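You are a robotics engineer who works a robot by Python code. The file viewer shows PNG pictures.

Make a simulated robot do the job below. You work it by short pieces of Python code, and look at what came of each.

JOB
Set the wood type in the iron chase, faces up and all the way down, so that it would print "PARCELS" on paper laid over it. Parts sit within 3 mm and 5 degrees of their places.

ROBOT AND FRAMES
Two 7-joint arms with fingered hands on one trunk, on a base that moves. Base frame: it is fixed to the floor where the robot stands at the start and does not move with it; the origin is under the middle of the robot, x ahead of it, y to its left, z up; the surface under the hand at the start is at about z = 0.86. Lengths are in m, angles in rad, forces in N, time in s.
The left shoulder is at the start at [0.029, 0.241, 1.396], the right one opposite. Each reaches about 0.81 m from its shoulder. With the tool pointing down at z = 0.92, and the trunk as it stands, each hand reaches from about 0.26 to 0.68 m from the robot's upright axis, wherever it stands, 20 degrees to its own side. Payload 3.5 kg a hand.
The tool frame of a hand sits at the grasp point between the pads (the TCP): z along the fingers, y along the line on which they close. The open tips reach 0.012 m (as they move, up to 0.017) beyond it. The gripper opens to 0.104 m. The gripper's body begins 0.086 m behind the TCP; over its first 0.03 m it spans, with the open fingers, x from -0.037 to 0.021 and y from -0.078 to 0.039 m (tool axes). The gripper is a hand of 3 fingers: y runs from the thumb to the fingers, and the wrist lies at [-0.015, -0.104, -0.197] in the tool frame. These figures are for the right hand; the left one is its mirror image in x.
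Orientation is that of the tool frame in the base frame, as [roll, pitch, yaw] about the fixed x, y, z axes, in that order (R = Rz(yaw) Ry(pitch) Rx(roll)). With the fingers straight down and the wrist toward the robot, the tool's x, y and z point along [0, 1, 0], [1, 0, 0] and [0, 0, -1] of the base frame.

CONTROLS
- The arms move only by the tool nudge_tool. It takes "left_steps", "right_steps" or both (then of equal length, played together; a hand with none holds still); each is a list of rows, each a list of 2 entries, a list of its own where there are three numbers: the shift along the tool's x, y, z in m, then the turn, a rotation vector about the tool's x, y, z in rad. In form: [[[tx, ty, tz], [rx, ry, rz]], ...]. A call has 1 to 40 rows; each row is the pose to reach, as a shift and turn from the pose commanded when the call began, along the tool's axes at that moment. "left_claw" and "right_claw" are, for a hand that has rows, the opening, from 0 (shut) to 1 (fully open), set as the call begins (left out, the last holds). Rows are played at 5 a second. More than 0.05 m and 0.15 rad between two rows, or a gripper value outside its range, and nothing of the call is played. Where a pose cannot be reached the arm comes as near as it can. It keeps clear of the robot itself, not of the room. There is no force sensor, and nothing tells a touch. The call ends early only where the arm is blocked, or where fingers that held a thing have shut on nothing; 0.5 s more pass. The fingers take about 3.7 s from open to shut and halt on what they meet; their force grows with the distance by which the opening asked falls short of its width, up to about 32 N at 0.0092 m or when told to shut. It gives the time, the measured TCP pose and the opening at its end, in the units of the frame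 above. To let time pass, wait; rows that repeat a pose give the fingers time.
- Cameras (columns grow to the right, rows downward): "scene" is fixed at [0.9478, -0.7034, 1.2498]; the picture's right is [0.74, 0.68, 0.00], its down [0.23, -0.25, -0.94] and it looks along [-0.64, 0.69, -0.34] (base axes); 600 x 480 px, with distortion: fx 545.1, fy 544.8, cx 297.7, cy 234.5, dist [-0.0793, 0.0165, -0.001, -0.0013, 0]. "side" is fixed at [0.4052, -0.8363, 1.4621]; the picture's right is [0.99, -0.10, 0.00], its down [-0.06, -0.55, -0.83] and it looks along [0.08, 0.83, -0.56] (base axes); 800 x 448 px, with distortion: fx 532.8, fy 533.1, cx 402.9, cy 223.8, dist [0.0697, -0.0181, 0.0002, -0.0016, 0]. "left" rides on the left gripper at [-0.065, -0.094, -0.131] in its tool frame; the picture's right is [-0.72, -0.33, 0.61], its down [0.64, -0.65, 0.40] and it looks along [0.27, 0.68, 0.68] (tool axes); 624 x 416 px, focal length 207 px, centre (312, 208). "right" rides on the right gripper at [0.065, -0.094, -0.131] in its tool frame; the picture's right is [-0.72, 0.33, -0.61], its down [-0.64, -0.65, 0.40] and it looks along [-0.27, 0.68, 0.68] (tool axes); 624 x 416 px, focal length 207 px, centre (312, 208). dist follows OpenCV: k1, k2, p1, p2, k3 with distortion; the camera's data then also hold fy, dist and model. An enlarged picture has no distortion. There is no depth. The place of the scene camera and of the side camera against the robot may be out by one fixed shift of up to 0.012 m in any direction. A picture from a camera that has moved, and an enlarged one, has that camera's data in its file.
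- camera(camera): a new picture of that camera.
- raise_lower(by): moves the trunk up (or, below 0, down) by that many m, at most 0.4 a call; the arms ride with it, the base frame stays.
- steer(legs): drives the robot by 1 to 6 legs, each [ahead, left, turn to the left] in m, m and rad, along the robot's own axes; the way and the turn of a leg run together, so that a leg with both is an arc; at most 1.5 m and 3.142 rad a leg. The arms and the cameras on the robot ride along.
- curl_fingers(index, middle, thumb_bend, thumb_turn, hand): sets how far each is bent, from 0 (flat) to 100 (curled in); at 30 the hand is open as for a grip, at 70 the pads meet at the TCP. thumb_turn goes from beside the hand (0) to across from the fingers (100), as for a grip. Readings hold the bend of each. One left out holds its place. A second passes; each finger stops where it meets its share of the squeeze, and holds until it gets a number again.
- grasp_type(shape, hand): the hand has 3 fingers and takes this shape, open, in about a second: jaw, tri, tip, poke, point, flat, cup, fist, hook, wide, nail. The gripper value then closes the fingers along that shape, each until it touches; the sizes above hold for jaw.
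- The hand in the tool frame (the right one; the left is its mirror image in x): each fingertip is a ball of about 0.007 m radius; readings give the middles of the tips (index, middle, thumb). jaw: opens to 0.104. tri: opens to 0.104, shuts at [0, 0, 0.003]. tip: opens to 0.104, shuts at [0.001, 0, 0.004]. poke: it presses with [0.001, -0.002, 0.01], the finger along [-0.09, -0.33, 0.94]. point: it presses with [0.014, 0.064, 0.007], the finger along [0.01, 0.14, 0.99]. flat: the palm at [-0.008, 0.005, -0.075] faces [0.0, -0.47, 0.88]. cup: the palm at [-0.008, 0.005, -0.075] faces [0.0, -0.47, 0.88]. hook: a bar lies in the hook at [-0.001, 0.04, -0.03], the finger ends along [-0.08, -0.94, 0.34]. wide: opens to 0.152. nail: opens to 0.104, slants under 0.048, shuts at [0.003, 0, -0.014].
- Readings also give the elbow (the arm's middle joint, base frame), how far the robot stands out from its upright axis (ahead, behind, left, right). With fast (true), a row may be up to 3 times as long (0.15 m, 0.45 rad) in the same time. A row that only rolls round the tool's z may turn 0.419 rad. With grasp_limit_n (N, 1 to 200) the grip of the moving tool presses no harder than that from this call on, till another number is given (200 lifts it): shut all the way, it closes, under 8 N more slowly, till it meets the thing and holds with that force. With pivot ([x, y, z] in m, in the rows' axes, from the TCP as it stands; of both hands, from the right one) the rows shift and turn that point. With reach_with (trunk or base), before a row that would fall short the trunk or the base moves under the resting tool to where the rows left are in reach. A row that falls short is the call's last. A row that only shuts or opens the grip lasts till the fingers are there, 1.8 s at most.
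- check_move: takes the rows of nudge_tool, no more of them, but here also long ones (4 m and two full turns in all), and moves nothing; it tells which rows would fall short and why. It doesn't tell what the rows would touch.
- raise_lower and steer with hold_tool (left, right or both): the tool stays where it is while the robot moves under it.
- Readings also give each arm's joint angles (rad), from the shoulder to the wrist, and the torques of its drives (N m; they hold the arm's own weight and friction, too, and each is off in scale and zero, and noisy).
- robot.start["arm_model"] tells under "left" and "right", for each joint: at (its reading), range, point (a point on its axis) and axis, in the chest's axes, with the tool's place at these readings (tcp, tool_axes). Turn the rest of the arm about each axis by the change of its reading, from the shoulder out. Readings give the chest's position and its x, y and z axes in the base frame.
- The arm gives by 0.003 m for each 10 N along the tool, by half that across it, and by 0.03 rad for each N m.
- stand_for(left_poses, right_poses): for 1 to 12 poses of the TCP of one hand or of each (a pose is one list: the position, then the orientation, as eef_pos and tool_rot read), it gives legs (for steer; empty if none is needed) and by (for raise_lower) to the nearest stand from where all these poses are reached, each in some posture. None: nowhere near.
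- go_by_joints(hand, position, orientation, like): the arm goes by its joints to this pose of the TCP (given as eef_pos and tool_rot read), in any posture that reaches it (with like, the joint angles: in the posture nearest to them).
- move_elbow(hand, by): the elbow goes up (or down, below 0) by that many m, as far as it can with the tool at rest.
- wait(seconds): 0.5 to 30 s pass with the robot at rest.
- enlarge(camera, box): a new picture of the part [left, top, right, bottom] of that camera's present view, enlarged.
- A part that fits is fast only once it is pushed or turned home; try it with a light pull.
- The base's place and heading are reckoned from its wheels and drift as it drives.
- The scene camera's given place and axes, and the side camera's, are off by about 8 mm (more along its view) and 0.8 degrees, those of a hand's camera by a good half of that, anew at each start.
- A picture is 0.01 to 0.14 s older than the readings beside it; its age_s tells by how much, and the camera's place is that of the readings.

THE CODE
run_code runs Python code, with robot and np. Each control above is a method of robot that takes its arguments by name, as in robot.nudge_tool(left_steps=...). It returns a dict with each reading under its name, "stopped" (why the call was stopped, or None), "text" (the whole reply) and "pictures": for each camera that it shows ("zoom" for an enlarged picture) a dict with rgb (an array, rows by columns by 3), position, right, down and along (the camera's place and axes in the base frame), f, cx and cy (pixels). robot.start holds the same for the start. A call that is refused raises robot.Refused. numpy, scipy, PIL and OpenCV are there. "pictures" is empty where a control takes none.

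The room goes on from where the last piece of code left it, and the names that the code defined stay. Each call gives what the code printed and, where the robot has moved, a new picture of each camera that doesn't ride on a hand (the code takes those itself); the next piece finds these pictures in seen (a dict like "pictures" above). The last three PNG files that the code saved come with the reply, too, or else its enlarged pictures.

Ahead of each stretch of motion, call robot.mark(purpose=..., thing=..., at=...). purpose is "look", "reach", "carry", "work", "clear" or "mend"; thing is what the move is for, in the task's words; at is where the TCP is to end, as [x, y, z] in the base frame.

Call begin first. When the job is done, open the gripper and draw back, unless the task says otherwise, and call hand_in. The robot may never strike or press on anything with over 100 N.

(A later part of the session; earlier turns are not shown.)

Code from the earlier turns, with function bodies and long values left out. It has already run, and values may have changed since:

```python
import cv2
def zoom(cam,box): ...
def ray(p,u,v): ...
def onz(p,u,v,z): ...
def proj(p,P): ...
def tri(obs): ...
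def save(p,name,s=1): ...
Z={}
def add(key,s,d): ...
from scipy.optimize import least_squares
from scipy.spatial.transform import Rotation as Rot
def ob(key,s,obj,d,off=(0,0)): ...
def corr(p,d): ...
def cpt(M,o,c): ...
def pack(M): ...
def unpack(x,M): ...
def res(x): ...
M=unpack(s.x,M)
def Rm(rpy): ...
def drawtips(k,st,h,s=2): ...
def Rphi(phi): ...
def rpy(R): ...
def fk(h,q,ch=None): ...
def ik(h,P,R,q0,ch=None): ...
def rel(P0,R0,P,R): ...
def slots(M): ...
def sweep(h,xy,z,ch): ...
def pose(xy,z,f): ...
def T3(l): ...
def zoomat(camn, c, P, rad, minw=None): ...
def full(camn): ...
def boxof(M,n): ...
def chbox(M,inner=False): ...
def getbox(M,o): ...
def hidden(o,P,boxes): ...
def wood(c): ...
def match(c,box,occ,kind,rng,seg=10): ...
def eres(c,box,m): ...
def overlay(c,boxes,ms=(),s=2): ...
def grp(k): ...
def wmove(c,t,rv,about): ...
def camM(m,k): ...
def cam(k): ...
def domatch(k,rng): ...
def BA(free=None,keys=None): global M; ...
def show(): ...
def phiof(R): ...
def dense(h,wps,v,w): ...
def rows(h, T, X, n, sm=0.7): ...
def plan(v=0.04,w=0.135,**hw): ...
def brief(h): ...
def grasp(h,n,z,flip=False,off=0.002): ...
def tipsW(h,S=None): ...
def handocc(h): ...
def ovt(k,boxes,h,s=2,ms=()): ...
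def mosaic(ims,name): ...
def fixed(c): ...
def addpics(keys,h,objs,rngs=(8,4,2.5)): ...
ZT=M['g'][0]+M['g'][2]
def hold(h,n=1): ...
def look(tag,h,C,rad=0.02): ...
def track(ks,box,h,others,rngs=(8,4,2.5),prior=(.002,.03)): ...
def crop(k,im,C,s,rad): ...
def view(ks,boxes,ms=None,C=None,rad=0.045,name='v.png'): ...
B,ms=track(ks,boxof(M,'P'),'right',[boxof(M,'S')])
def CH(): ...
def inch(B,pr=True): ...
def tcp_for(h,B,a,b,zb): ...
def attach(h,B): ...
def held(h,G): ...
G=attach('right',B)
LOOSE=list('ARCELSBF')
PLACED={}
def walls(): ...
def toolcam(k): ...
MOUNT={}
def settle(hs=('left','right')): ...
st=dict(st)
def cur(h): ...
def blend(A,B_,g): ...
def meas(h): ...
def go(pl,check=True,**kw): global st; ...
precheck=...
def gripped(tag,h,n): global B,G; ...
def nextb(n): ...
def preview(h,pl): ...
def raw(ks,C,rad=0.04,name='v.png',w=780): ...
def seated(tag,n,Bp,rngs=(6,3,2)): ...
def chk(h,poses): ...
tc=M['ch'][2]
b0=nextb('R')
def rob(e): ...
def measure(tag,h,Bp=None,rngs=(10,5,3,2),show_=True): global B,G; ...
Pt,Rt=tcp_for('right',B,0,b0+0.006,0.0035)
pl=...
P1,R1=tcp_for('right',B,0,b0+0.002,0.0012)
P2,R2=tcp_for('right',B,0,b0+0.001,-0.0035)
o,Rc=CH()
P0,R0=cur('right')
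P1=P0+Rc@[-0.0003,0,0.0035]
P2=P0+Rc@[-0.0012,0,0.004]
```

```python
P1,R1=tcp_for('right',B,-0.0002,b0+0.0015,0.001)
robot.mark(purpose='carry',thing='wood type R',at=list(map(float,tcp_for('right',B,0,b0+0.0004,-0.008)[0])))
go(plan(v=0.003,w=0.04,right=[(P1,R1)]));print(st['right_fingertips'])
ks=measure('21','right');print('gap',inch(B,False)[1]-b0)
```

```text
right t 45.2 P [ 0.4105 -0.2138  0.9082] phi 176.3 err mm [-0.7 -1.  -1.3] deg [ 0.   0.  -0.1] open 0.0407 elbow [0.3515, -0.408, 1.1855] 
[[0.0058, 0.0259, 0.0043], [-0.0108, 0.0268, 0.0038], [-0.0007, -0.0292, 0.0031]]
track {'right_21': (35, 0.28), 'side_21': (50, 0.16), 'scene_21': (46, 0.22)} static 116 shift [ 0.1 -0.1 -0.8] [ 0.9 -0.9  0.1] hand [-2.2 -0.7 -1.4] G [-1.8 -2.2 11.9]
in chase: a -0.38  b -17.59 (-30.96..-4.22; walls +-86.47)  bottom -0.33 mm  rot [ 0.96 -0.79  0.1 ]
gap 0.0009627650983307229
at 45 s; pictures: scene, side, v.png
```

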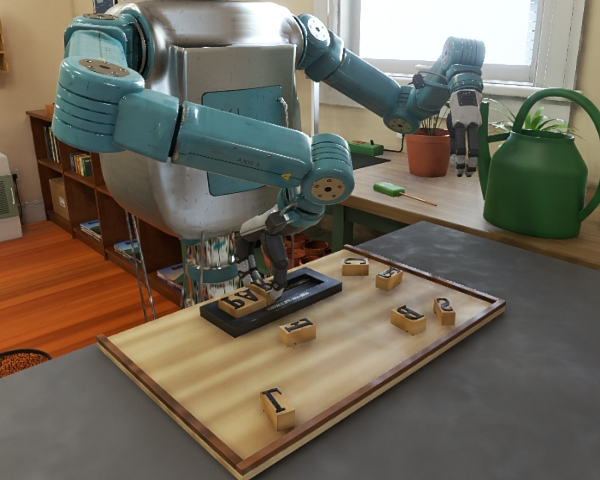

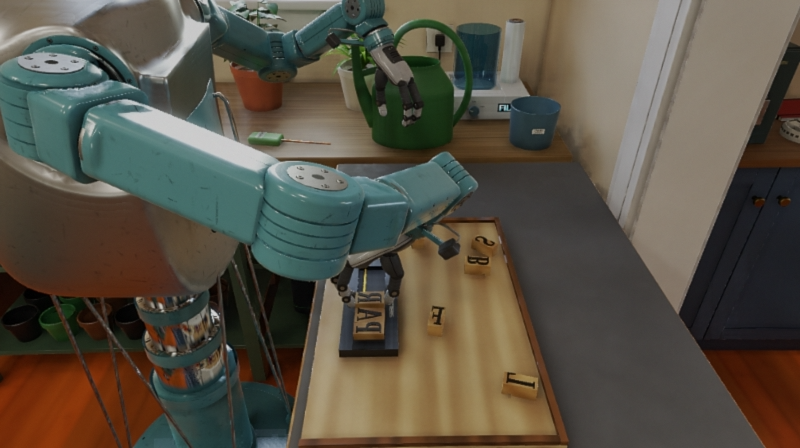

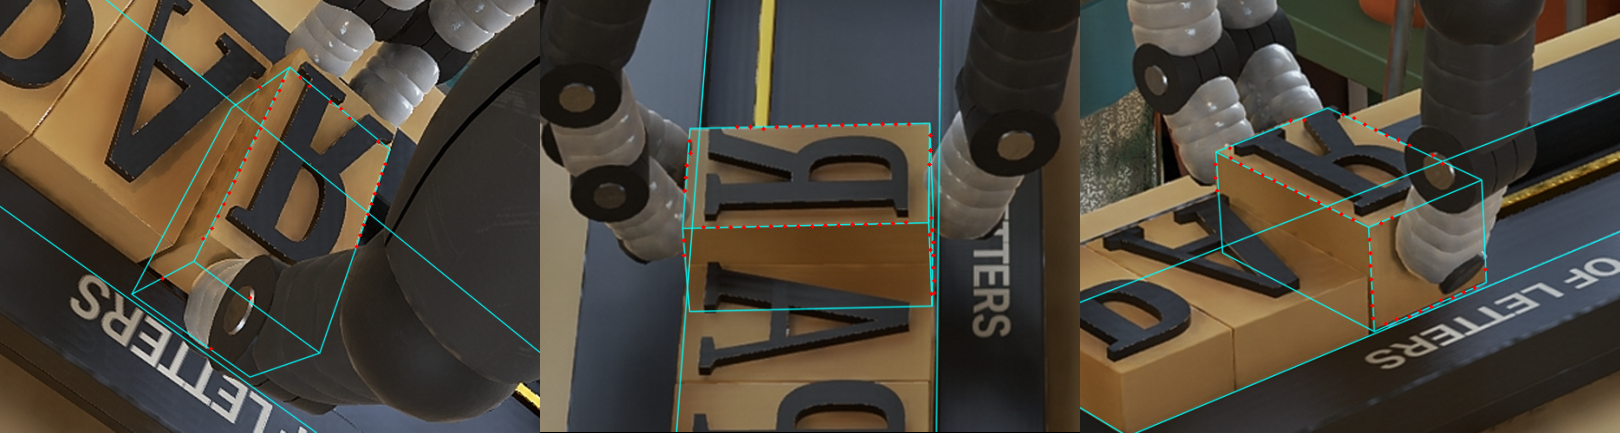

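```python
GC={} # block centre as seen in the hand camera's frame
def camR(c): return np.stack([c['right'],c['down'],c['along']],1)
def nomGC(h):
    c=corr(dict(position=MOUNT[h][0],right=MOUNT[h][1][:,0],down=MOUNT[h][1][:,1],along=MOUNT[h][1][:,2]),M['cam_'+h])
    return camR(c).T@(np.array([-0.002 if h=='right' else 0.002,0,0.0105])-c['position'])
def measure(tag,h,Bp=None,rngs=(8,5,3,2),show_=True,pre=True):
    global B,G
    Bp=Bp or held(h,G);ks=look(tag,h,Bp[0]);_,c=full(h)
    kw=h+'_'+tag+'w';Z[kw]=zoomat(h,c,Bp[0],0.085);allk=ks+[kw]
    c0={k:corr(Z[k],M['cam_'+k.split('_')[0]]) for k in allk};hk=[ks[0],kw];TC=cur(h)[0]
    def cams(x): return {k:(wmove(c0[k],x[6:9],x[9:12],TC) if k in hk else c0[k]) for k in allk}
    def Bx(x): return Bp[0]+x[:3],cv2.Rodrigues(x[3:6])[0]@Bp[1],Bp[2]
    stat={**{n:boxof(M,n) for n in LOOSE},**PLACED};x=np.zeros(12);ho=handocc(h)
    low=lambda v:(v[0]-[0,0,0.0025],v[1],v[2]-[.0005,.0005,0]);occ=[low(v) for v in stat.values()]+walls()
    if pre:
        B1,_=track(ks[1:],Bp,h,occ,(10,5,3),prior=(.002,.01));inch(B1);x[:3]=B1[0]-Bp[0]
    x[6:9]=Bx(x)[0]-(c0[kw]['position']+camR(c0[kw])@GC.get(h,nomGC(h)))
    for rng in rngs:
        cs=cams(x);ms={k:match(cs[k],Bx(x),occ,'b',rng if (k==ks[0] or not pre) else min(rng,4)) for k in ks};sm=[]
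        for k in hk:
            r_=rng if k!=kw else max(2,rng*0.6)
            for n,b in stat.items(): sm.append((k,b,match(cs[k],b,[v for q,v in stat.items() if q!=n]+walls()+ho+[Bx(x)],'b',r_)))
            for n in('ch','ci'): sm.append((k,getbox(M,n),match(cs[k],getbox(M,n),list(stat.values())+ho+[Bx(x)],n,r_)))
        sm=[s for s in sm if len(s[2])>=3]
        def f(x):
            cs=cams(x);r=[x/np.array([.002]*3+[.02]*3+[.0015]*3+[.003]*3)]
            r+=[rob(eres(cs[k],Bx(x),ms[k])/(rng/4)) for k in ks if len(ms[k])]
            r+=[0.7*rob(eres(cs[k],b,m)/(rng/4)) for k,b,m in sm]
            return np.concatenate(r)
        x=least_squares(f,x,x_scale=0.001).x
    cs=cams(x);B=Bx(x);G=attach(h,B);GC[h]=camR(cs[kw]).T@(B[0]-cs[kw]['position'])
    M['p_'+h+tag]=np.concatenate([cs[kw]['position']-c0[kw]['position'],x[9:12]])
    print('joint',{k:(len(ms[k]),round(float(np.median(np.abs(eres(cs[k],B,ms[k])))),2)) for k in ks if len(ms[k])},'static',sum(len(s[2]) for s in sm),'hand',(x[6:9]*1e3).round(1),'G',(G[0]*1e3).round(1))
    inch(B)
    if show_: view(ks,[B,chbox(M,True)+(1,)],ms,rad=0.05)
    return ks
ks=measure('22','right');print('gap',inch(B,False)[1]-b0)
```

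```text
track {'side_22': (49, 0.19), 'scene_22': (45, 0.24)} shift [ 0.0043 -0.3538  0.33  ] deg [0.14 0.06 0.19]
in chase: a -0.35  b -17.94 (-31.31..-4.58; walls +-86.47)  bottom 0.00 mm  rot [ 1.1  -0.72  0.29]
joint {'right_22': (52, 0.18), 'side_22': (48, 0.2), 'scene_22': (45, 0.16)} static 200 hand [ 3.8 -1.6 -0.7] G [-1.6 -2.2 11.8]
in chase: a -0.43  b -17.79 (-31.16..-4.42; walls +-86.47)  bottom -0.13 mm  rot [ 1.   -0.33  0.5 ]
gap 0.0007631688077816244
at 45 s; pictures: v.png
```

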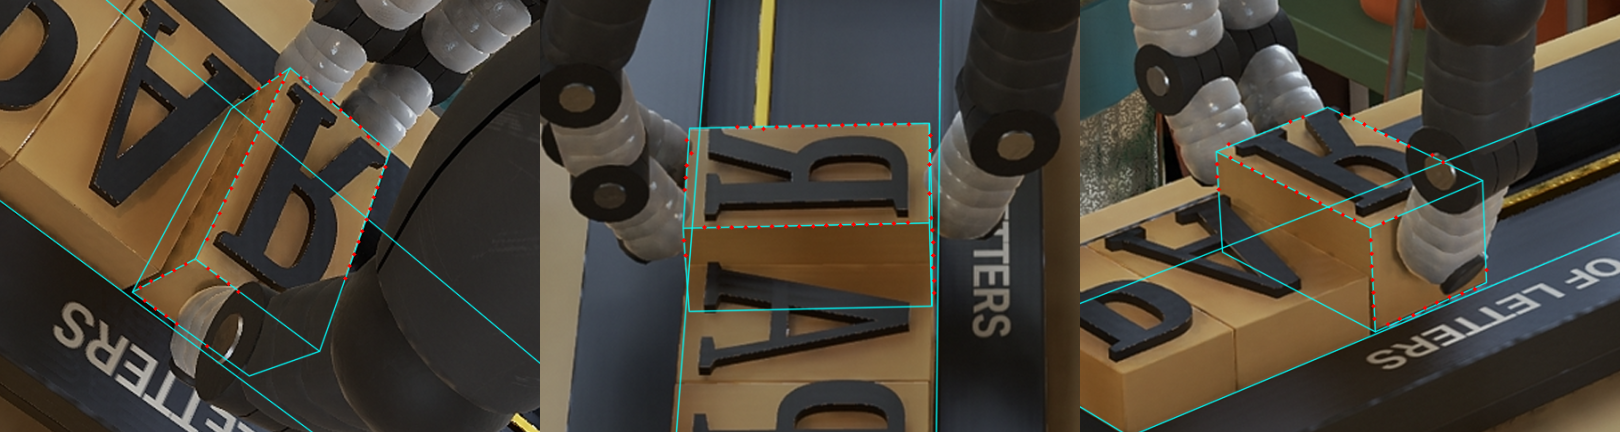

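```python
P0,R0=cur('right')
P2,R2=tcp_for('right',B,-0.0002,b0+0.0004,-0.0078)
go(plan(v=0.003,w=0.04,right=[(P0+[0.0001,0,-0.003],R0),(P2,R2)]));print(st['right_fingertips'])
ks=measure('23','right');print('gap',inch(B,False)[1]-b0)
raw([ks[0],ks[2]],(B[0]+PLACED['A'][0])/2+[0,0,0.008],name='w.png',w=640)
```

```text
right t 46.3 P [ 0.4119 -0.2133  0.9016] phi 175.8 err mm [0.7 0.1 0.3] deg [ 0.1 -0.3 -0.1] open 0.0407 elbow [0.356, -0.4031, 1.1834] 
[[0.0058, 0.0259, 0.0043], [-0.0108, 0.0268, 0.0038], [-0.0007, -0.0292, 0.0031]]
track {'side_23': (44, 0.13), 'scene_23': (32, 0.14)} shift [0.0823 1.085  0.9047] deg [-0.39 -0.01  0.15]
in chase: a 0.11  b -17.00 (-30.37..-3.63; walls +-86.47)  bottom -6.79 mm  rot [-0.35 -0.14  0.12]
joint {'right_23': (45, 0.26), 'side_23': (43, 0.13), 'scene_23': (32, 0.12)} static 199 hand [ 2.5 -0.5 -1.3] G [-3.  -2.1 11. ]
in chase: a 0.04  b -16.70 (-30.07..-3.33; walls +-86.47)  bottom -7.03 mm  rot [-0.38 -0.37 -0.08]
gap 0.001858126086250654
at 46 s; pictures: scene, side, v.png, w.png
```

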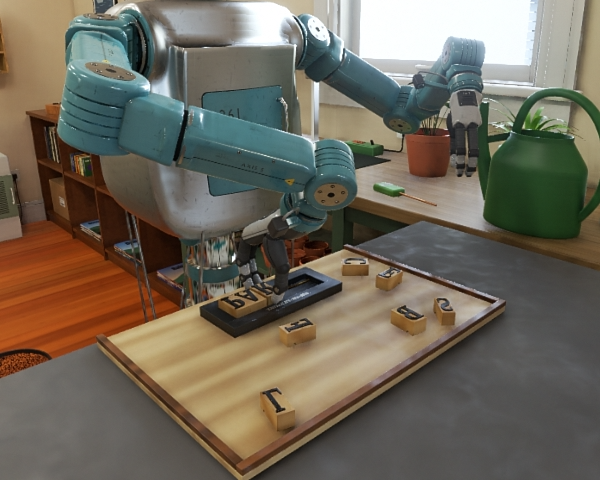

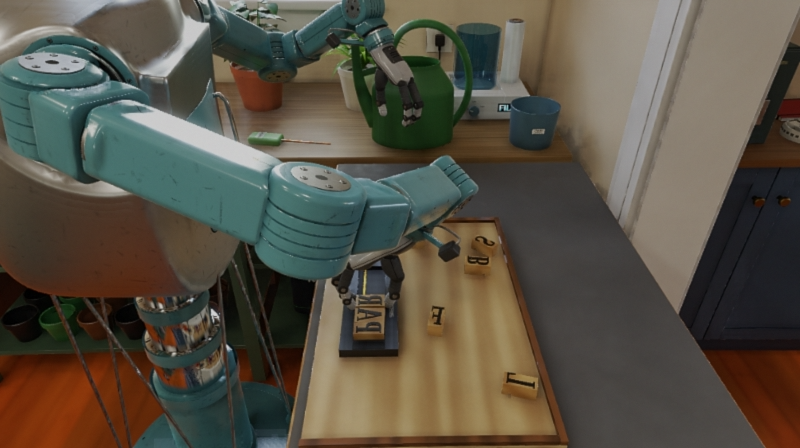

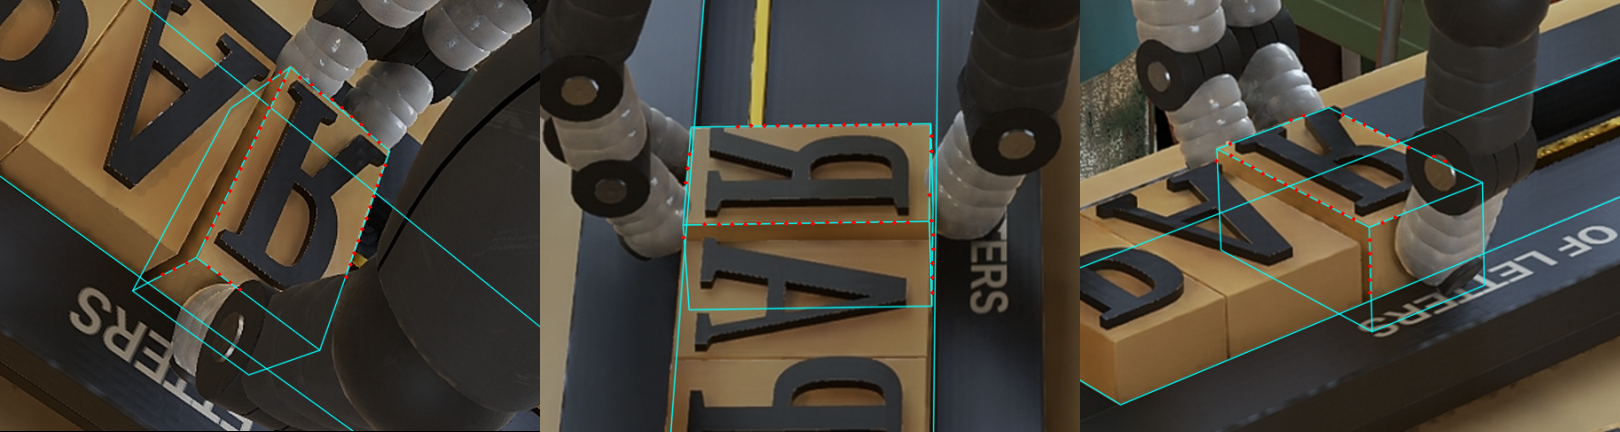

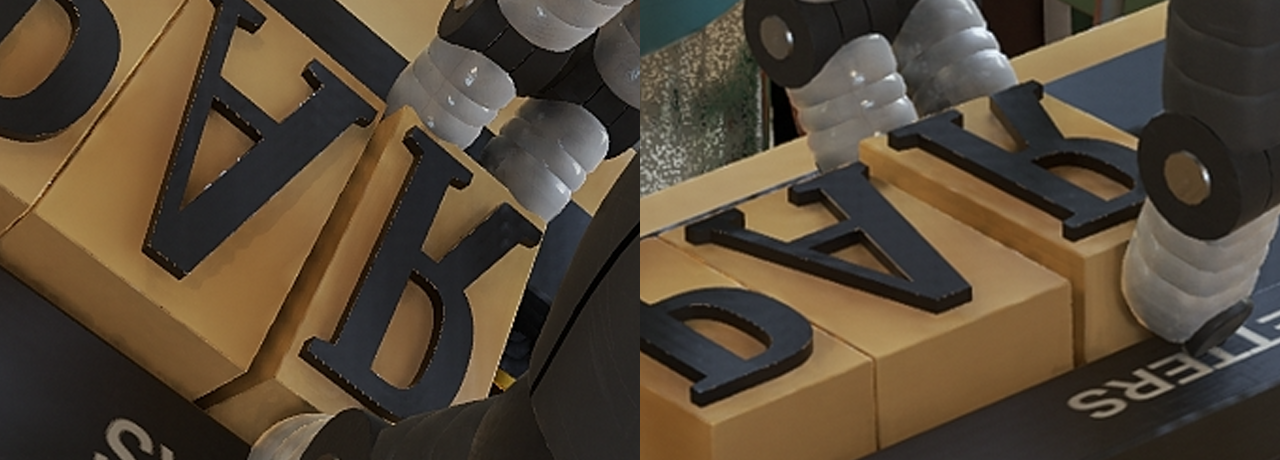

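```python
P0,R0=cur('right');o,Rc=CH()
go(plan(v=0.003,right=[(P0+Rc@[0,-0.0018,-0.0007],R0)]));print(st['right_fingertips'])
ks=measure('24','right',show_=False);print('gap',inch(B,False)[1]-b0)
raw([ks[0],ks[2]],(B[0]+PLACED['A'][0])/2+[0,0,0.008],name='w.png',w=640)
```

```text
right t 46.9 P [ 0.4113 -0.2151  0.9007] phi 175.8 err mm [-0.1  0.  -0. ] deg [-0.1 -0.2  0. ] open 0.0407 elbow [0.3544, -0.4041, 1.1827] 
[[0.0058, 0.0259, 0.0043], [-0.0108, 0.0268, 0.0038], [-0.0017, -0.0291, 0.0025]]
track {'side_24': (45, 0.13), 'scene_24': (31, 0.12)} shift [-0.206   0.2959  0.5508] deg [ 0.25 -0.06  0.44]
in chase: a -0.19  b -18.22 (-31.59..-4.85; walls +-86.47)  bottom -7.19 mm  rot [-0.15 -0.48  0.38]
joint {'right_24': (44, 0.2), 'side_24': (45, 0.22), 'scene_24': (31, 0.14)} static 201 hand [ 2.6  0.6 -0.5] G [-3.7 -1.8 10.8]
in chase: a -0.25  b -17.83 (-31.20..-4.46; walls +-86.47)  bottom -7.50 mm  rot [-0.15 -0.64  0.2 ]
gap 0.0007288896579681105
at 47 s; pictures: scene, side, w.png
```

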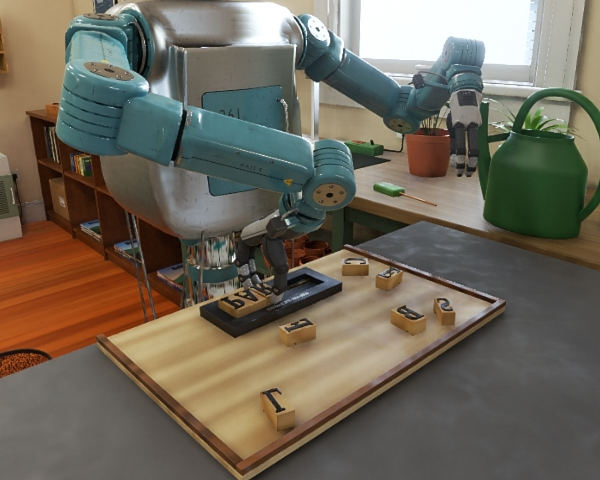

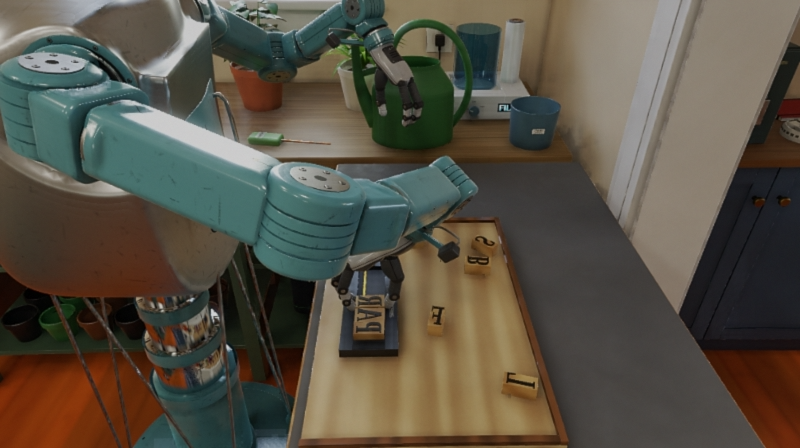

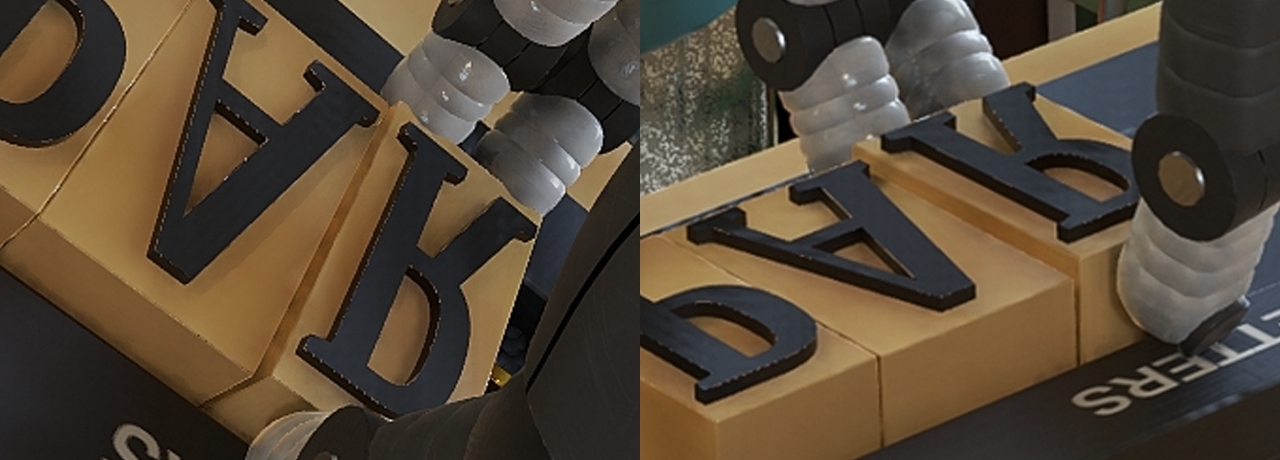

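```python
P0,R0=cur('right')
robot.mark(purpose='clear',thing='wood type R',at=list(map(float,P0+[0,0,0.03])))
go(hold('right'),check=False,right_claw=0.56)
ks,ms=seated('25','R',B);view(ks,[PLACED['R']],ms,name='w.png')
P0,R0=cur('right');o,Rc=CH();b0=nextb('C');SC=o+Rc@[0,b0,0];SE=o+Rc@[0,b0+0.025,0];SS=o+Rc@[0,0.076,0]
Pg,Rg=grasp('left','C',ZT+0.0013);Pe,Re=grasp('left','E',ZT+0.0013);Ps,Rs=grasp('left','S',ZT+0.0013)
up=np.array([0,0,0.04]);W=(np.array([0.44,-0.52,0.94]),Rphi(0.0))
Lw=[cur('left'),cur('left'),(Pg+up,Rg),(Pg,Rg),(Pg+up,Rg),(SC+[0,0,0.045],Rphi(tc)),(SC+[0,0,0.012],Rphi(tc)),(SC+[0,0,0.045],Rphi(tc)),(Pe+up,Re),(Pe,Re),(Pe+up,Re),(SE+[0,0,0.045],Rphi(tc)),(SE+[0,0,0.012],Rphi(tc)),(Ps+up,Rs),(Ps,Rs),(SS+[0,0,0.045],Rphi(tc))]
Rw=[(P0+up,R0),(np.array([0.45,-0.35,0.94]),Rphi(1.5))]+[W]*(len(Lw)-2)
print(robot.check_move(left_steps=[rel(*cur('left'),P,R) for P,R in Lw],right_steps=[rel(*cur('right'),P,R) for P,R in Rw])['text'])
chst=(np.array(st['chest position']),np.array(st['chest axes']).T)
def sight(P,R):
    q,e=ik('right',np.array(P),R,np.array([0.6,1.2,-1.2,2.2,0.3,-1.3,1.2]),chst);p,r,pts=fk('right',q,chst)
    ch_=[pts[1],pts[3],pts[5],pts[6],p];S=np.concatenate([np.linspace(a,b,15) for a,b in zip(ch_,ch_[1:])]);out=[]
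    for c in('side','scene'):
        o_=fixed(c)['position'];d=SC-o_;d/=np.linalg.norm(d);v=S-o_;out.append(np.linalg.norm(v-np.outer(v@d,d),axis=1).min().round(3))
    return round(e,3),pts[3].round(2),out
for P,f in [([0.44,-0.52,0.94],0),([0.5,-0.52,0.93],30),([0.5,-0.5,0.93],60),([0.52,-0.56,0.93],0),([0.40,-0.46,0.94],0),([0.42,-0.48,0.93],20)]: print(P,f,sight(P,Rphi(np.radians(f))))
```

```text
right t 48.6 P [ 0.4116 -0.2158  0.8998] phi 175.8 err mm [ 0.3 -0.7 -1. ] deg [-0.1 -0.1 -0. ] open 0.06 elbow [0.3544, -0.4041, 1.1827] 
track {'side_25': (42, 0.2), 'scene_25': (32, 0.1)} shift [-0.428  -0.7931  0.0884] deg [ 0.48 -0.06 -0.16]
in chase: a -0.62  b -18.65 (-32.02..-5.28; walls +-86.47)  bottom -9.31 mm  rot [ 0.49 -0.02 -0.16]
every row is in reach
left fingertips at the last pose, as now bent (base frame): [[0.456, -0.127, 0.928], [0.457, -0.11, 0.929], [0.384, -0.116, 0.93]]
right fingertips at the last pose, as now bent (base frame): [[0.477, -0.515, 0.935], [0.477, -0.532, 0.935], [0.4, -0.521, 0.936]]
[0.44, -0.52, 0.94] 0 (np.float64(0.0), array([ 0.09, -0.56,  1.27]), [np.float64(0.083), np.float64(0.23)])
[0.5, -0.52, 0.93] 30 (np.float64(0.0), array([ 0.14, -0.55,  1.18]), [np.float64(0.081), np.float64(0.201)])
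[0.5, -0.5, 0.93] 60 (np.float64(0.0), array([ 0.19, -0.53,  1.15]), [np.float64(0.08), np.float64(0.186)])
[0.52, -0.56, 0.93] 0 (np.float64(0.0), array([ 0.15, -0.56,  1.2 ]), [np.float64(0.075), np.float64(0.221)])
[0.4, -0.46, 0.94] 0 (np.float64(0.0), array([ 0.08, -0.56,  1.29]), [np.float64(0.088), np.float64(0.209)])
[0.42, -0.48, 0.93] 20 (np.float64(0.0), array([ 0.08, -0.56,  1.26]), [np.float64(0.089), np.float64(0.214)])
at 49 s; pictures: scene, side, w.png
```

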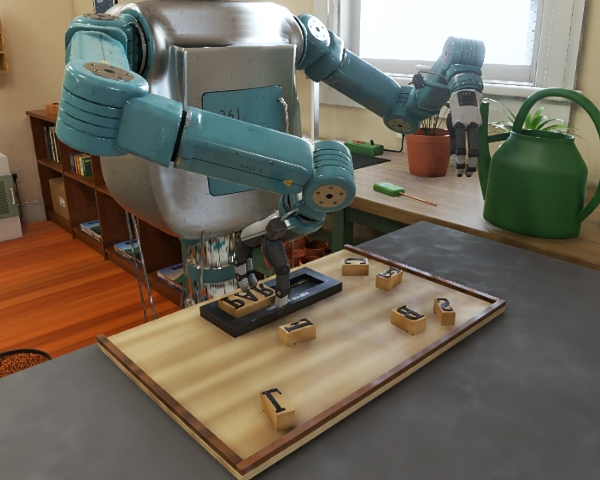

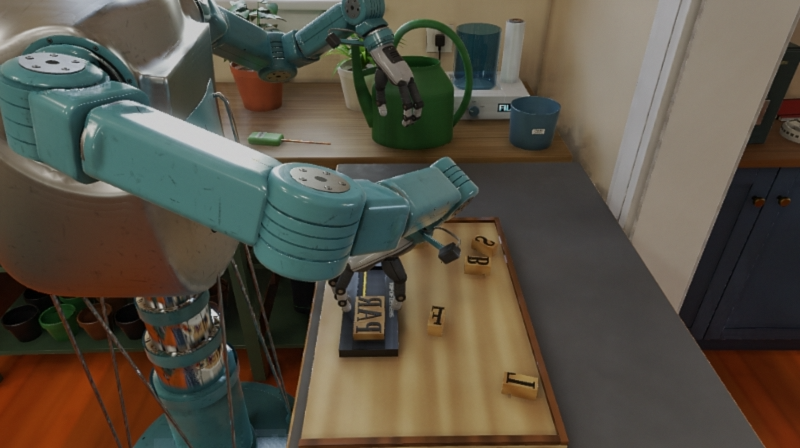

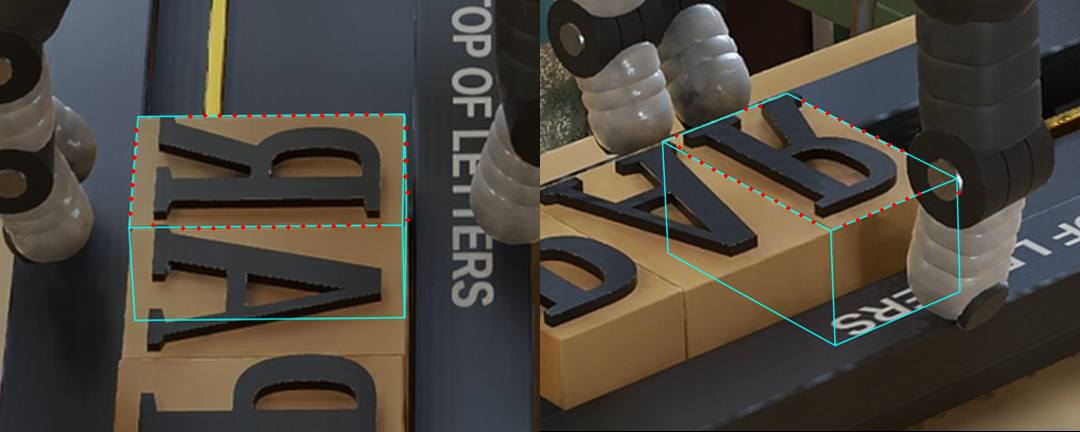

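```python
P0,R0=cur('right');Pg,Rg=grasp('left','C',ZT+0.0013)
robot.mark(purpose='reach',thing='wood type C',at=list(map(float,Pg)))
pl=plan(right=[(P0+[0,0,0.032],R0,0.016),([0.45,-0.37,0.935],Rphi(np.radians(98))),([0.47,-0.515,0.935],Rphi(np.radians(20)))],left=[(Pg+[0.003,0.015,0.05],Rg),(Pg+[0,0,0.025],Rg,0.02)])
go(pl)
precheck('26','left','C')
```

```text
right t 54.1 P [ 0.4711 -0.5152  0.9328] phi 20.2 err mm [ 1.1 -0.2 -2.2] deg [0.2 0.2 0.2] open 0.0574 elbow [0.118, -0.5586, 1.2355] 
left t 54.1 P [ 0.4353 -0.021   0.9209] phi -136.9 err mm [-0.1 -0.8  2.1] deg [0.2 0.3 0.2] open 0.0574 elbow [0.347, 0.2525, 1.0814] 
p_left26 [ 0.0011 -0.0009 -0.0004 -0.0008 -0.0041  0.0009] {'left_26': (66, 0.11)}
hand offset by camera, mm [ 1.7 -1.1 -0.4]
at 54 s; pictures: scene, side, v.png
```

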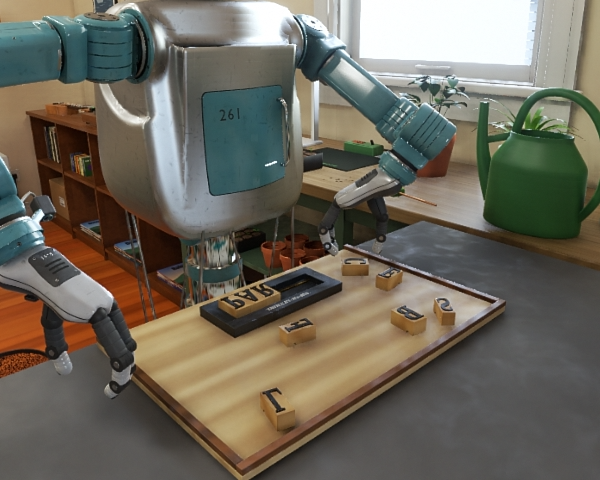

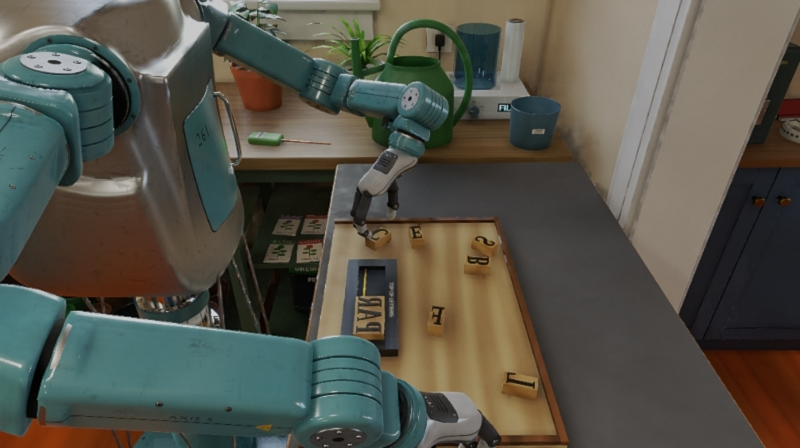

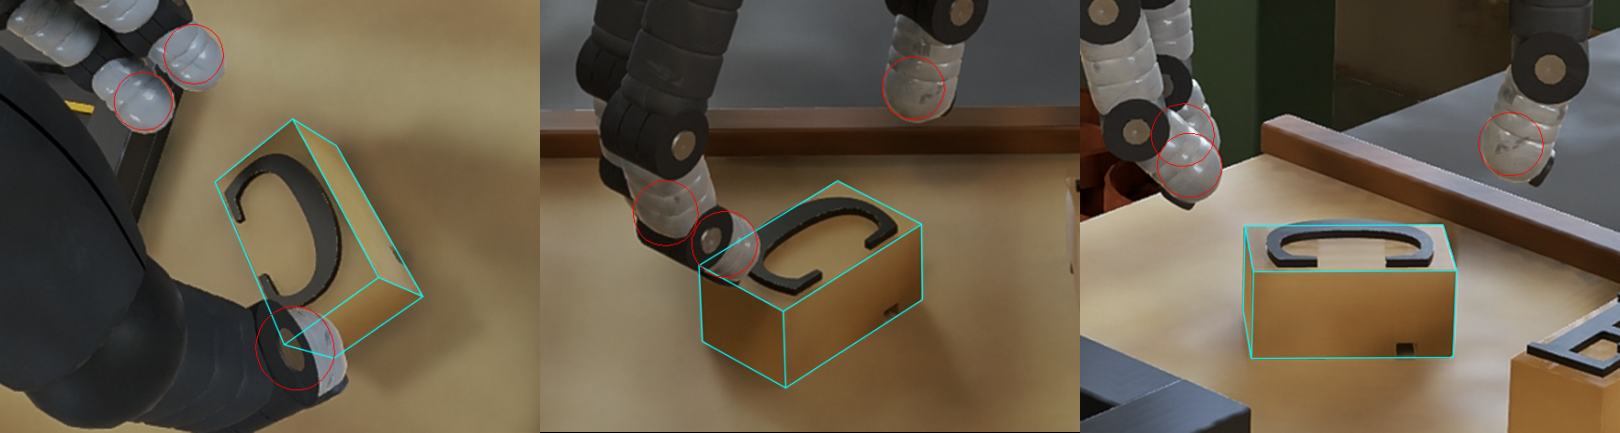

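```python
Pg,Rg=grasp('left','C',ZT+0.0004)
go(plan(v=0.012,left=[(Pg+[-0.001,0.001,0],Rg)]))
go(hold('left'),check=False,left_claw=0.37,grasp_limit_n=16);print(st['left_fingertips'])
LOOSE.remove('C');ks=measure('27','left',Bp=boxof(M,'C'))
b0=nextb('C')
Pt,Rt=tcp_for('left',B,0,b0+0.005,0.003);P0,R0=cur('left')
pl=plan(left=[(P0+[0,0,0.036],R0,0.018),(Pt+[0,0.006,0.02],Rt),(Pt,Rt,0.012)])
preview('left',pl);print(robot.check_move(**pl)['text'])
```

```text
left t 55.4 P [ 0.4348 -0.0189  0.8937] phi -136.9 err mm [0.4 0.2 0.8] deg [-0.3 -0.   0.2] open 0.0574 elbow [0.3429, 0.2521, 1.0707] 
left t 56.9 P [ 0.4349 -0.0189  0.894 ] phi -136.9 err mm [0.3 0.2 0.8] deg [-0.1 -0.1  0.2] open 0.0392 elbow [0.3429, 0.2521, 1.0707] 
[[-0.0065, 0.0265, 0.0037], [0.0109, 0.027, 0.0039], [0.0003, -0.0282, 0.0031]]
track {'side_27': (45, 0.42), 'scene_27': (38, 0.32)} shift [1.2977 1.4576 0.0518] deg [ 0.19 -0.74  1.25]
in chase: a 9.97  b 175.28 (162.32..188.25; walls +-86.47)  bottom -15.19 mm  rot [   0.96   -0.08 -131.42]
joint {'left_27': (58, 0.14), 'side_27': (44, 0.4), 'scene_27': (38, 0.28)} static 43 hand [ 2.2 -0.1 -1.2] G [ 3.2 -1.6 11.4]
in chase: a 9.97  b 175.20 (162.24..188.16; walls +-86.47)  bottom -15.10 mm  rot [   0.78    0.74 -131.33]
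[ 10. 168. -11.] -137; [ 10. 167.   2.] -137; [ 10. 165.  15.] -135; [ 10. 159.  20.] -130; [  9. 150.  21.] -122; [  9. 141.  21.] -114; [  9. 132.  21.] -107; [  8. 123.  22.] -99; [  8. 115.  22.] -91; [  7. 106.  22.] -84; [ 7. 97. 22.] -76; [ 6. 87. 22.] -68; [ 5. 78. 22.] -61; [ 4. 69. 22.] -53; [ 4. 60. 22.] -45; [ 3. 51. 22.] -38; [ 2. 41. 23.] -30; [ 1. 32. 23.] -22; [ 0. 22. 23.] -15; [-0. 14. 21.] -9; [-0.  9. 14.] -6; [-0.  6.  6.] -6; [-0.  5.  3.] -6; 
every row is in reach
left fingertips at the last pose, as now bent (base frame): [[0.441, -0.193, 0.907], [0.444, -0.177, 0.907], [0.388, -0.182, 0.907]]
at 57 s; pictures: scene, side, v.png
```

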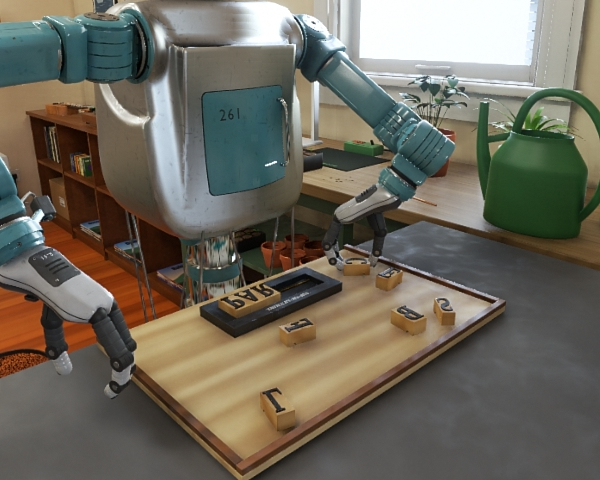

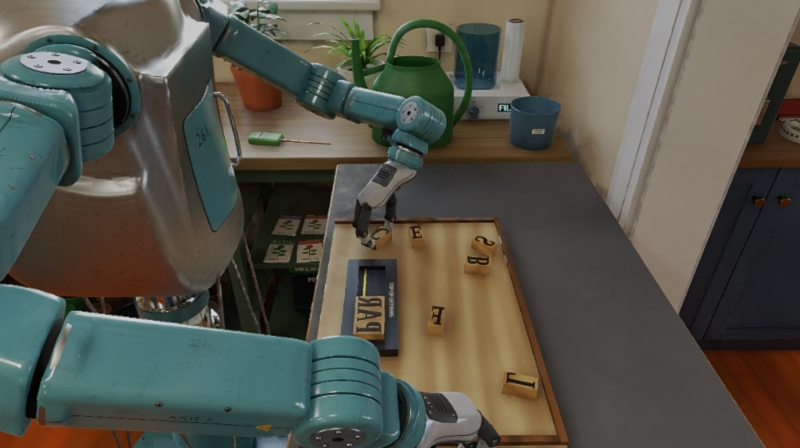

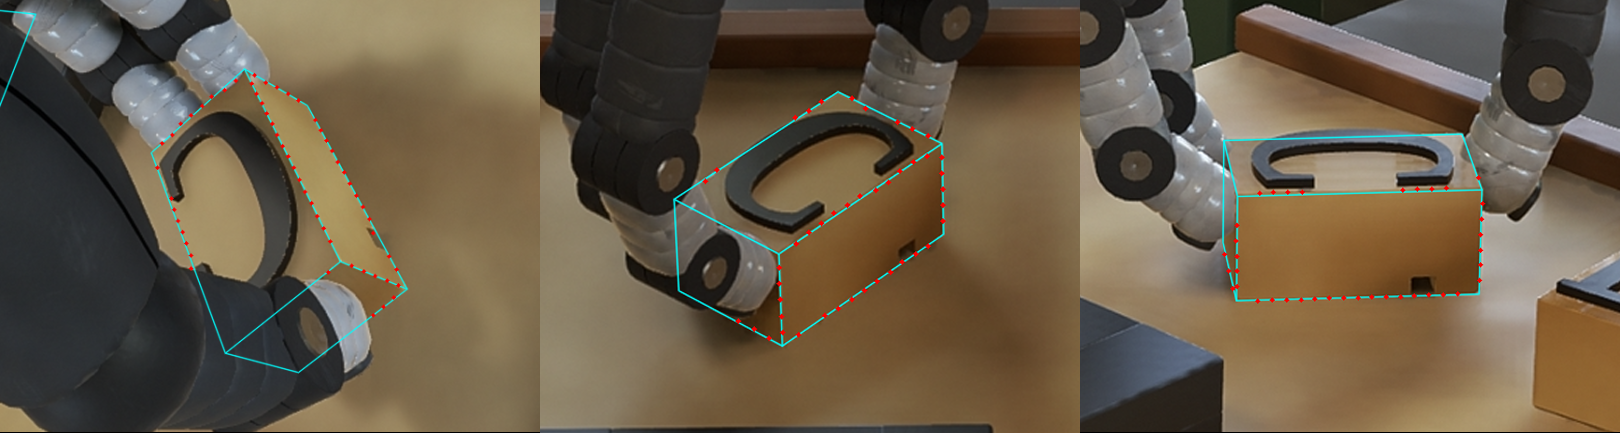

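```python
OFF=np.array([0.0012,-0.0006,0])
def carry(h,n,gap=0.005,zb=0.003,via=None):
    Pt,Rt=tcp_for(h,B,0,b0+gap,zb);P0,R0=cur(h);Pt=Pt+Rt@R0.T@OFF-OFF
    pl=plan(**{h:[(P0+[0,0,0.036],R0,0.018)]+(via or [])+[(Pt+[0,0.005,0.02],Rt),(Pt,Rt,0.012)]})
    robot.mark(purpose='carry',thing='wood type '+n,at=list(map(float,tcp_for(h,B,0,b0+0.0004,-0.008)[0])))
    go(pl);print(st[h+'_fingertips'],st[h+'_joint angles'])
carry('left','C')
ks=measure('28','left');print('gap',inch(B,False)[1]-b0)
```

```text
left t 61.9 P [ 0.4151 -0.1816  0.9108] phi -6.0 err mm [ 0.   1.4 -0.8] deg [ 0.4  0.  -0.3] open 0.04 elbow [0.3099, 0.1153, 1.0596] 
[[-0.0065, 0.0265, 0.0037], [0.0102, 0.026, 0.0043], [0.0001, -0.0303, 0.0028]] [0.937, -0.253, -1.44, 1.538, 0.157, -1.758, 1.391]
track {'side_28': (44, 0.4), 'scene_28': (43, 0.31)} shift [0.5576 0.2439 0.0437] deg [ 0.11 -0.77 -0.27]
in chase: a -1.18  b 15.34 (2.37..28.30; walls +-86.47)  bottom 2.73 mm  rot [ 0.33 -0.73 -0.4 ]
joint {'left_28': (67, 0.13), 'side_28': (46, 0.34), 'scene_28': (42, 0.43)} static 162 hand [-0.6  0.2 -0.2] G [ 3.5 -1.  11.4]
in chase: a -1.13  b 15.31 (2.35..28.27; walls +-86.47)  bottom 2.69 mm  rot [-0.09 -0.93 -0.58]
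gap 0.0076280849617595455
at 62 s; pictures: scene, side, v.png
```

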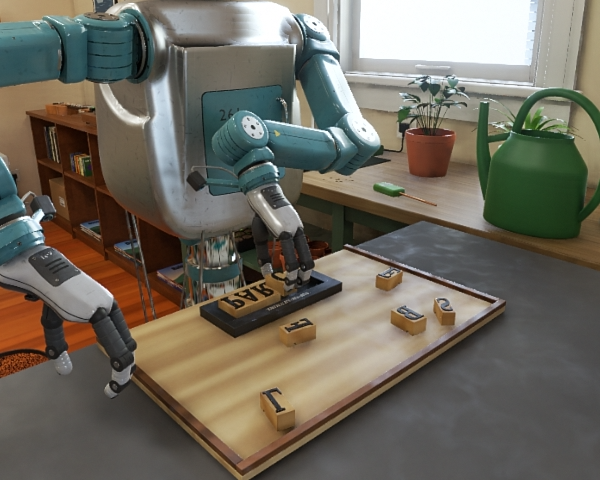

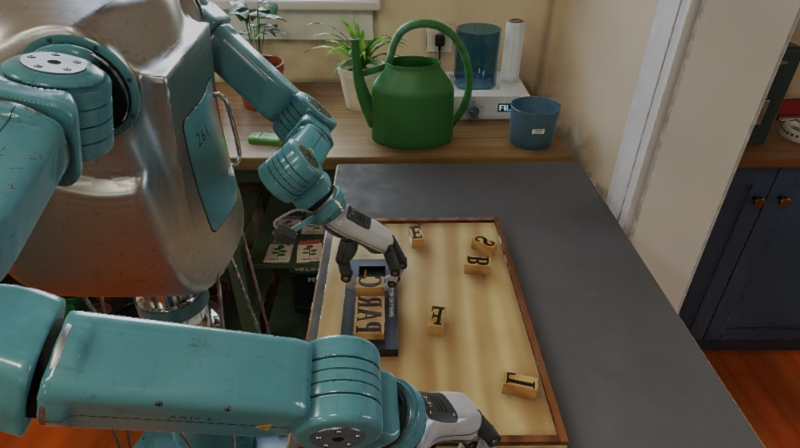

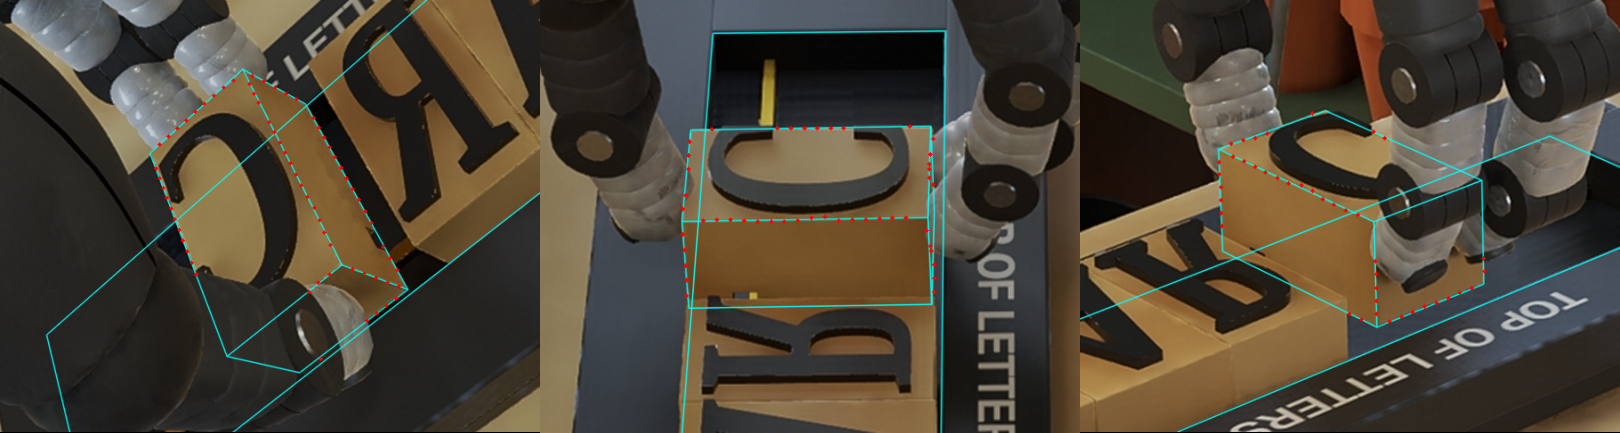

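```python
P1,R1=tcp_for('left',B,-0.0001,b0+0.002,0.0008)
go(plan(v=0.004,w=0.04,left=[(P1,R1)]));print(st['left_fingertips'])
ks=measure('29','left');print('gap',inch(B,False)[1]-b0)
```

```text
left t 63.0 P [ 0.4157 -0.1878  0.9102] phi -5.0 err mm [-0.2  0.4  0.8] deg [-0.3  0.   0.2] open 0.04 elbow [0.3214, 0.1109, 1.0746] 
[[-0.0065, 0.0265, 0.0037], [0.0102, 0.026, 0.0043], [0.0001, -0.0303, 0.0028]]
track {'side_29': (43, 0.25), 'scene_29': (39, 0.32)} shift [-0.3036 -0.4076 -0.3795] deg [ 0.52 -0.41 -0.19]
in chase: a -0.48  b 9.39 (-3.57..22.36; walls +-86.47)  bottom 0.75 mm  rot [ 0.44 -0.36 -0.12]
joint {'left_29': (50, 0.19), 'side_29': (43, 0.24), 'scene_29': (39, 0.29)} static 165 hand [-0.4 -0.1 -1.7] G [ 3.2 -1.4 11.9]
in chase: a -0.54  b 9.52 (-3.44..22.49; walls +-86.47)  bottom 0.63 mm  rot [ 0.52 -0.1   0.09]
gap 0.0018410646870436718
at 63 s; pictures: scene, side, v.png
```

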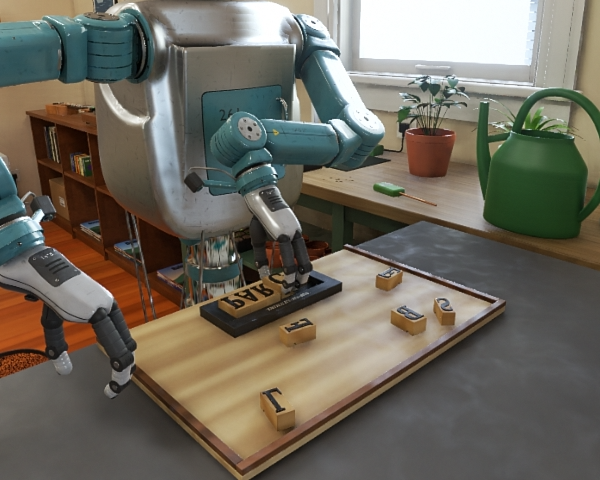

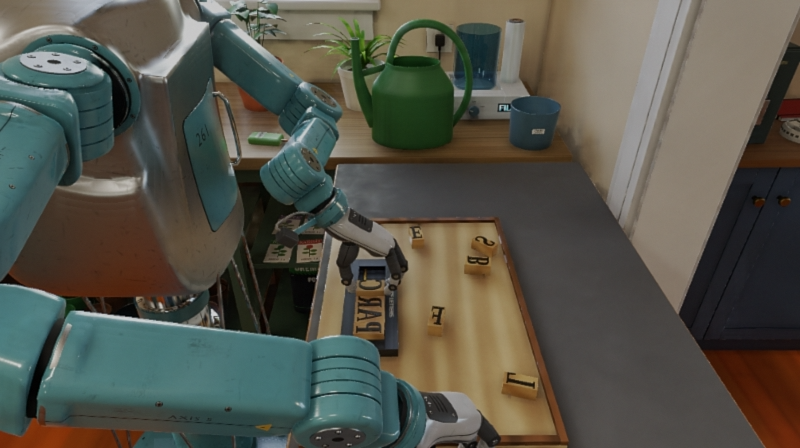

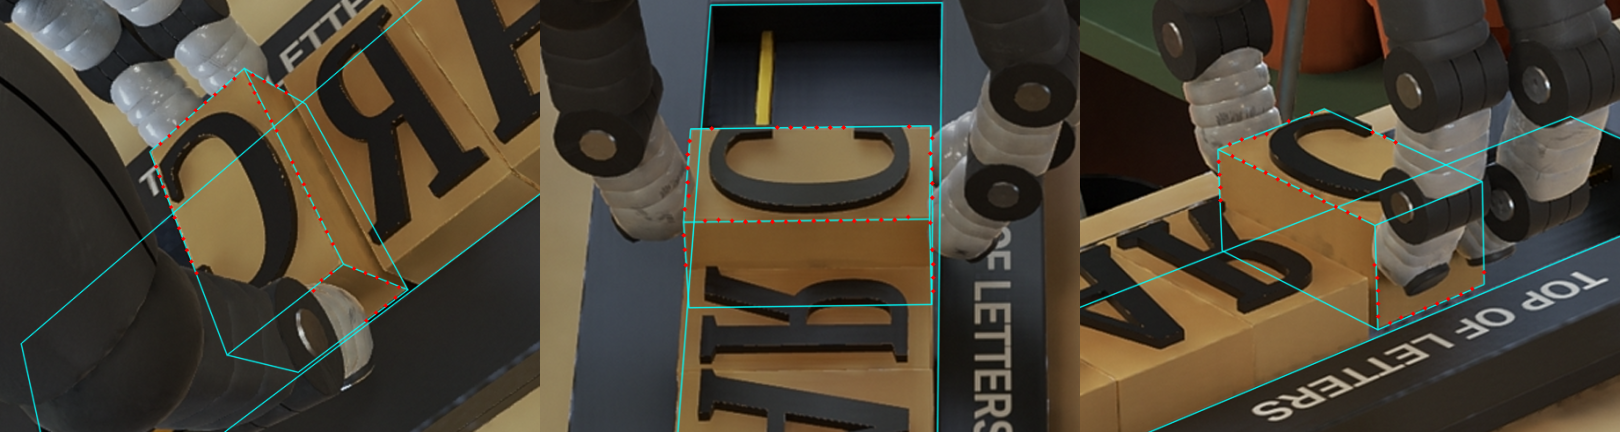

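```python
def insert(h,gap=0.0003,a=-0.0001,g1=None):
    p=inch(B,False);g1=min(p[1]-b0,0.0015) if g1 is None else g1
    P1,R1=tcp_for(h,B,a,b0+g1,min(0.0003,p[2]-B[2][2]-0.0003));P2,R2=tcp_for(h,B,a,b0+gap,-0.0055);P3,R3=tcp_for(h,B,a,b0+gap,-0.0078)
    go(plan(v=0.003,w=0.04,**{h:[(P1,R1,0.001),(P2,R2),(P3,R3)]}));print(st[h+'_fingertips'])
insert('left')
ks=measure('30','left',show_=False);print('gap',inch(B,False)[1]-b0)
raw(ks,(B[0]+PLACED['R'][0])/2+[0,0,0.008],name='w.png',w=540)
```

```text
left t 64.7 P [ 0.417  -0.1902  0.8994] phi -5.1 err mm [ 0.8 -0.8 -2. ] deg [ 0.3 -0.1  0.2] open 0.04 elbow [0.3176, 0.1113, 1.0732] 
[[-0.0065, 0.0265, 0.0037], [0.0102, 0.026, 0.0043], [0.0001, -0.0303, 0.0028]]
track {'side_30': (42, 0.72), 'scene_30': (24, 0.34)} shift [-0.0556 -0.0098  0.0066] deg [ 0.33  0.46 -0.75]
in chase: a 0.20  b 7.72 (-5.24..20.69; walls +-86.47)  bottom -8.58 mm  rot [ 0.44  0.46 -0.68]
joint {'left_30': (39, 0.28), 'side_30': (41, 0.55), 'scene_30': (24, 0.24)} static 135 hand [-1.5 -0.6 -0.7] G [ 3.  -1.2 11.7]
in chase: a 0.39  b 7.60 (-5.37..20.56; walls +-86.47)  bottom -8.44 mm  rot [ 0.6   0.41 -0.13]
gap -8.757778246038222e-05
at 65 s; pictures: scene, side, w.png
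```

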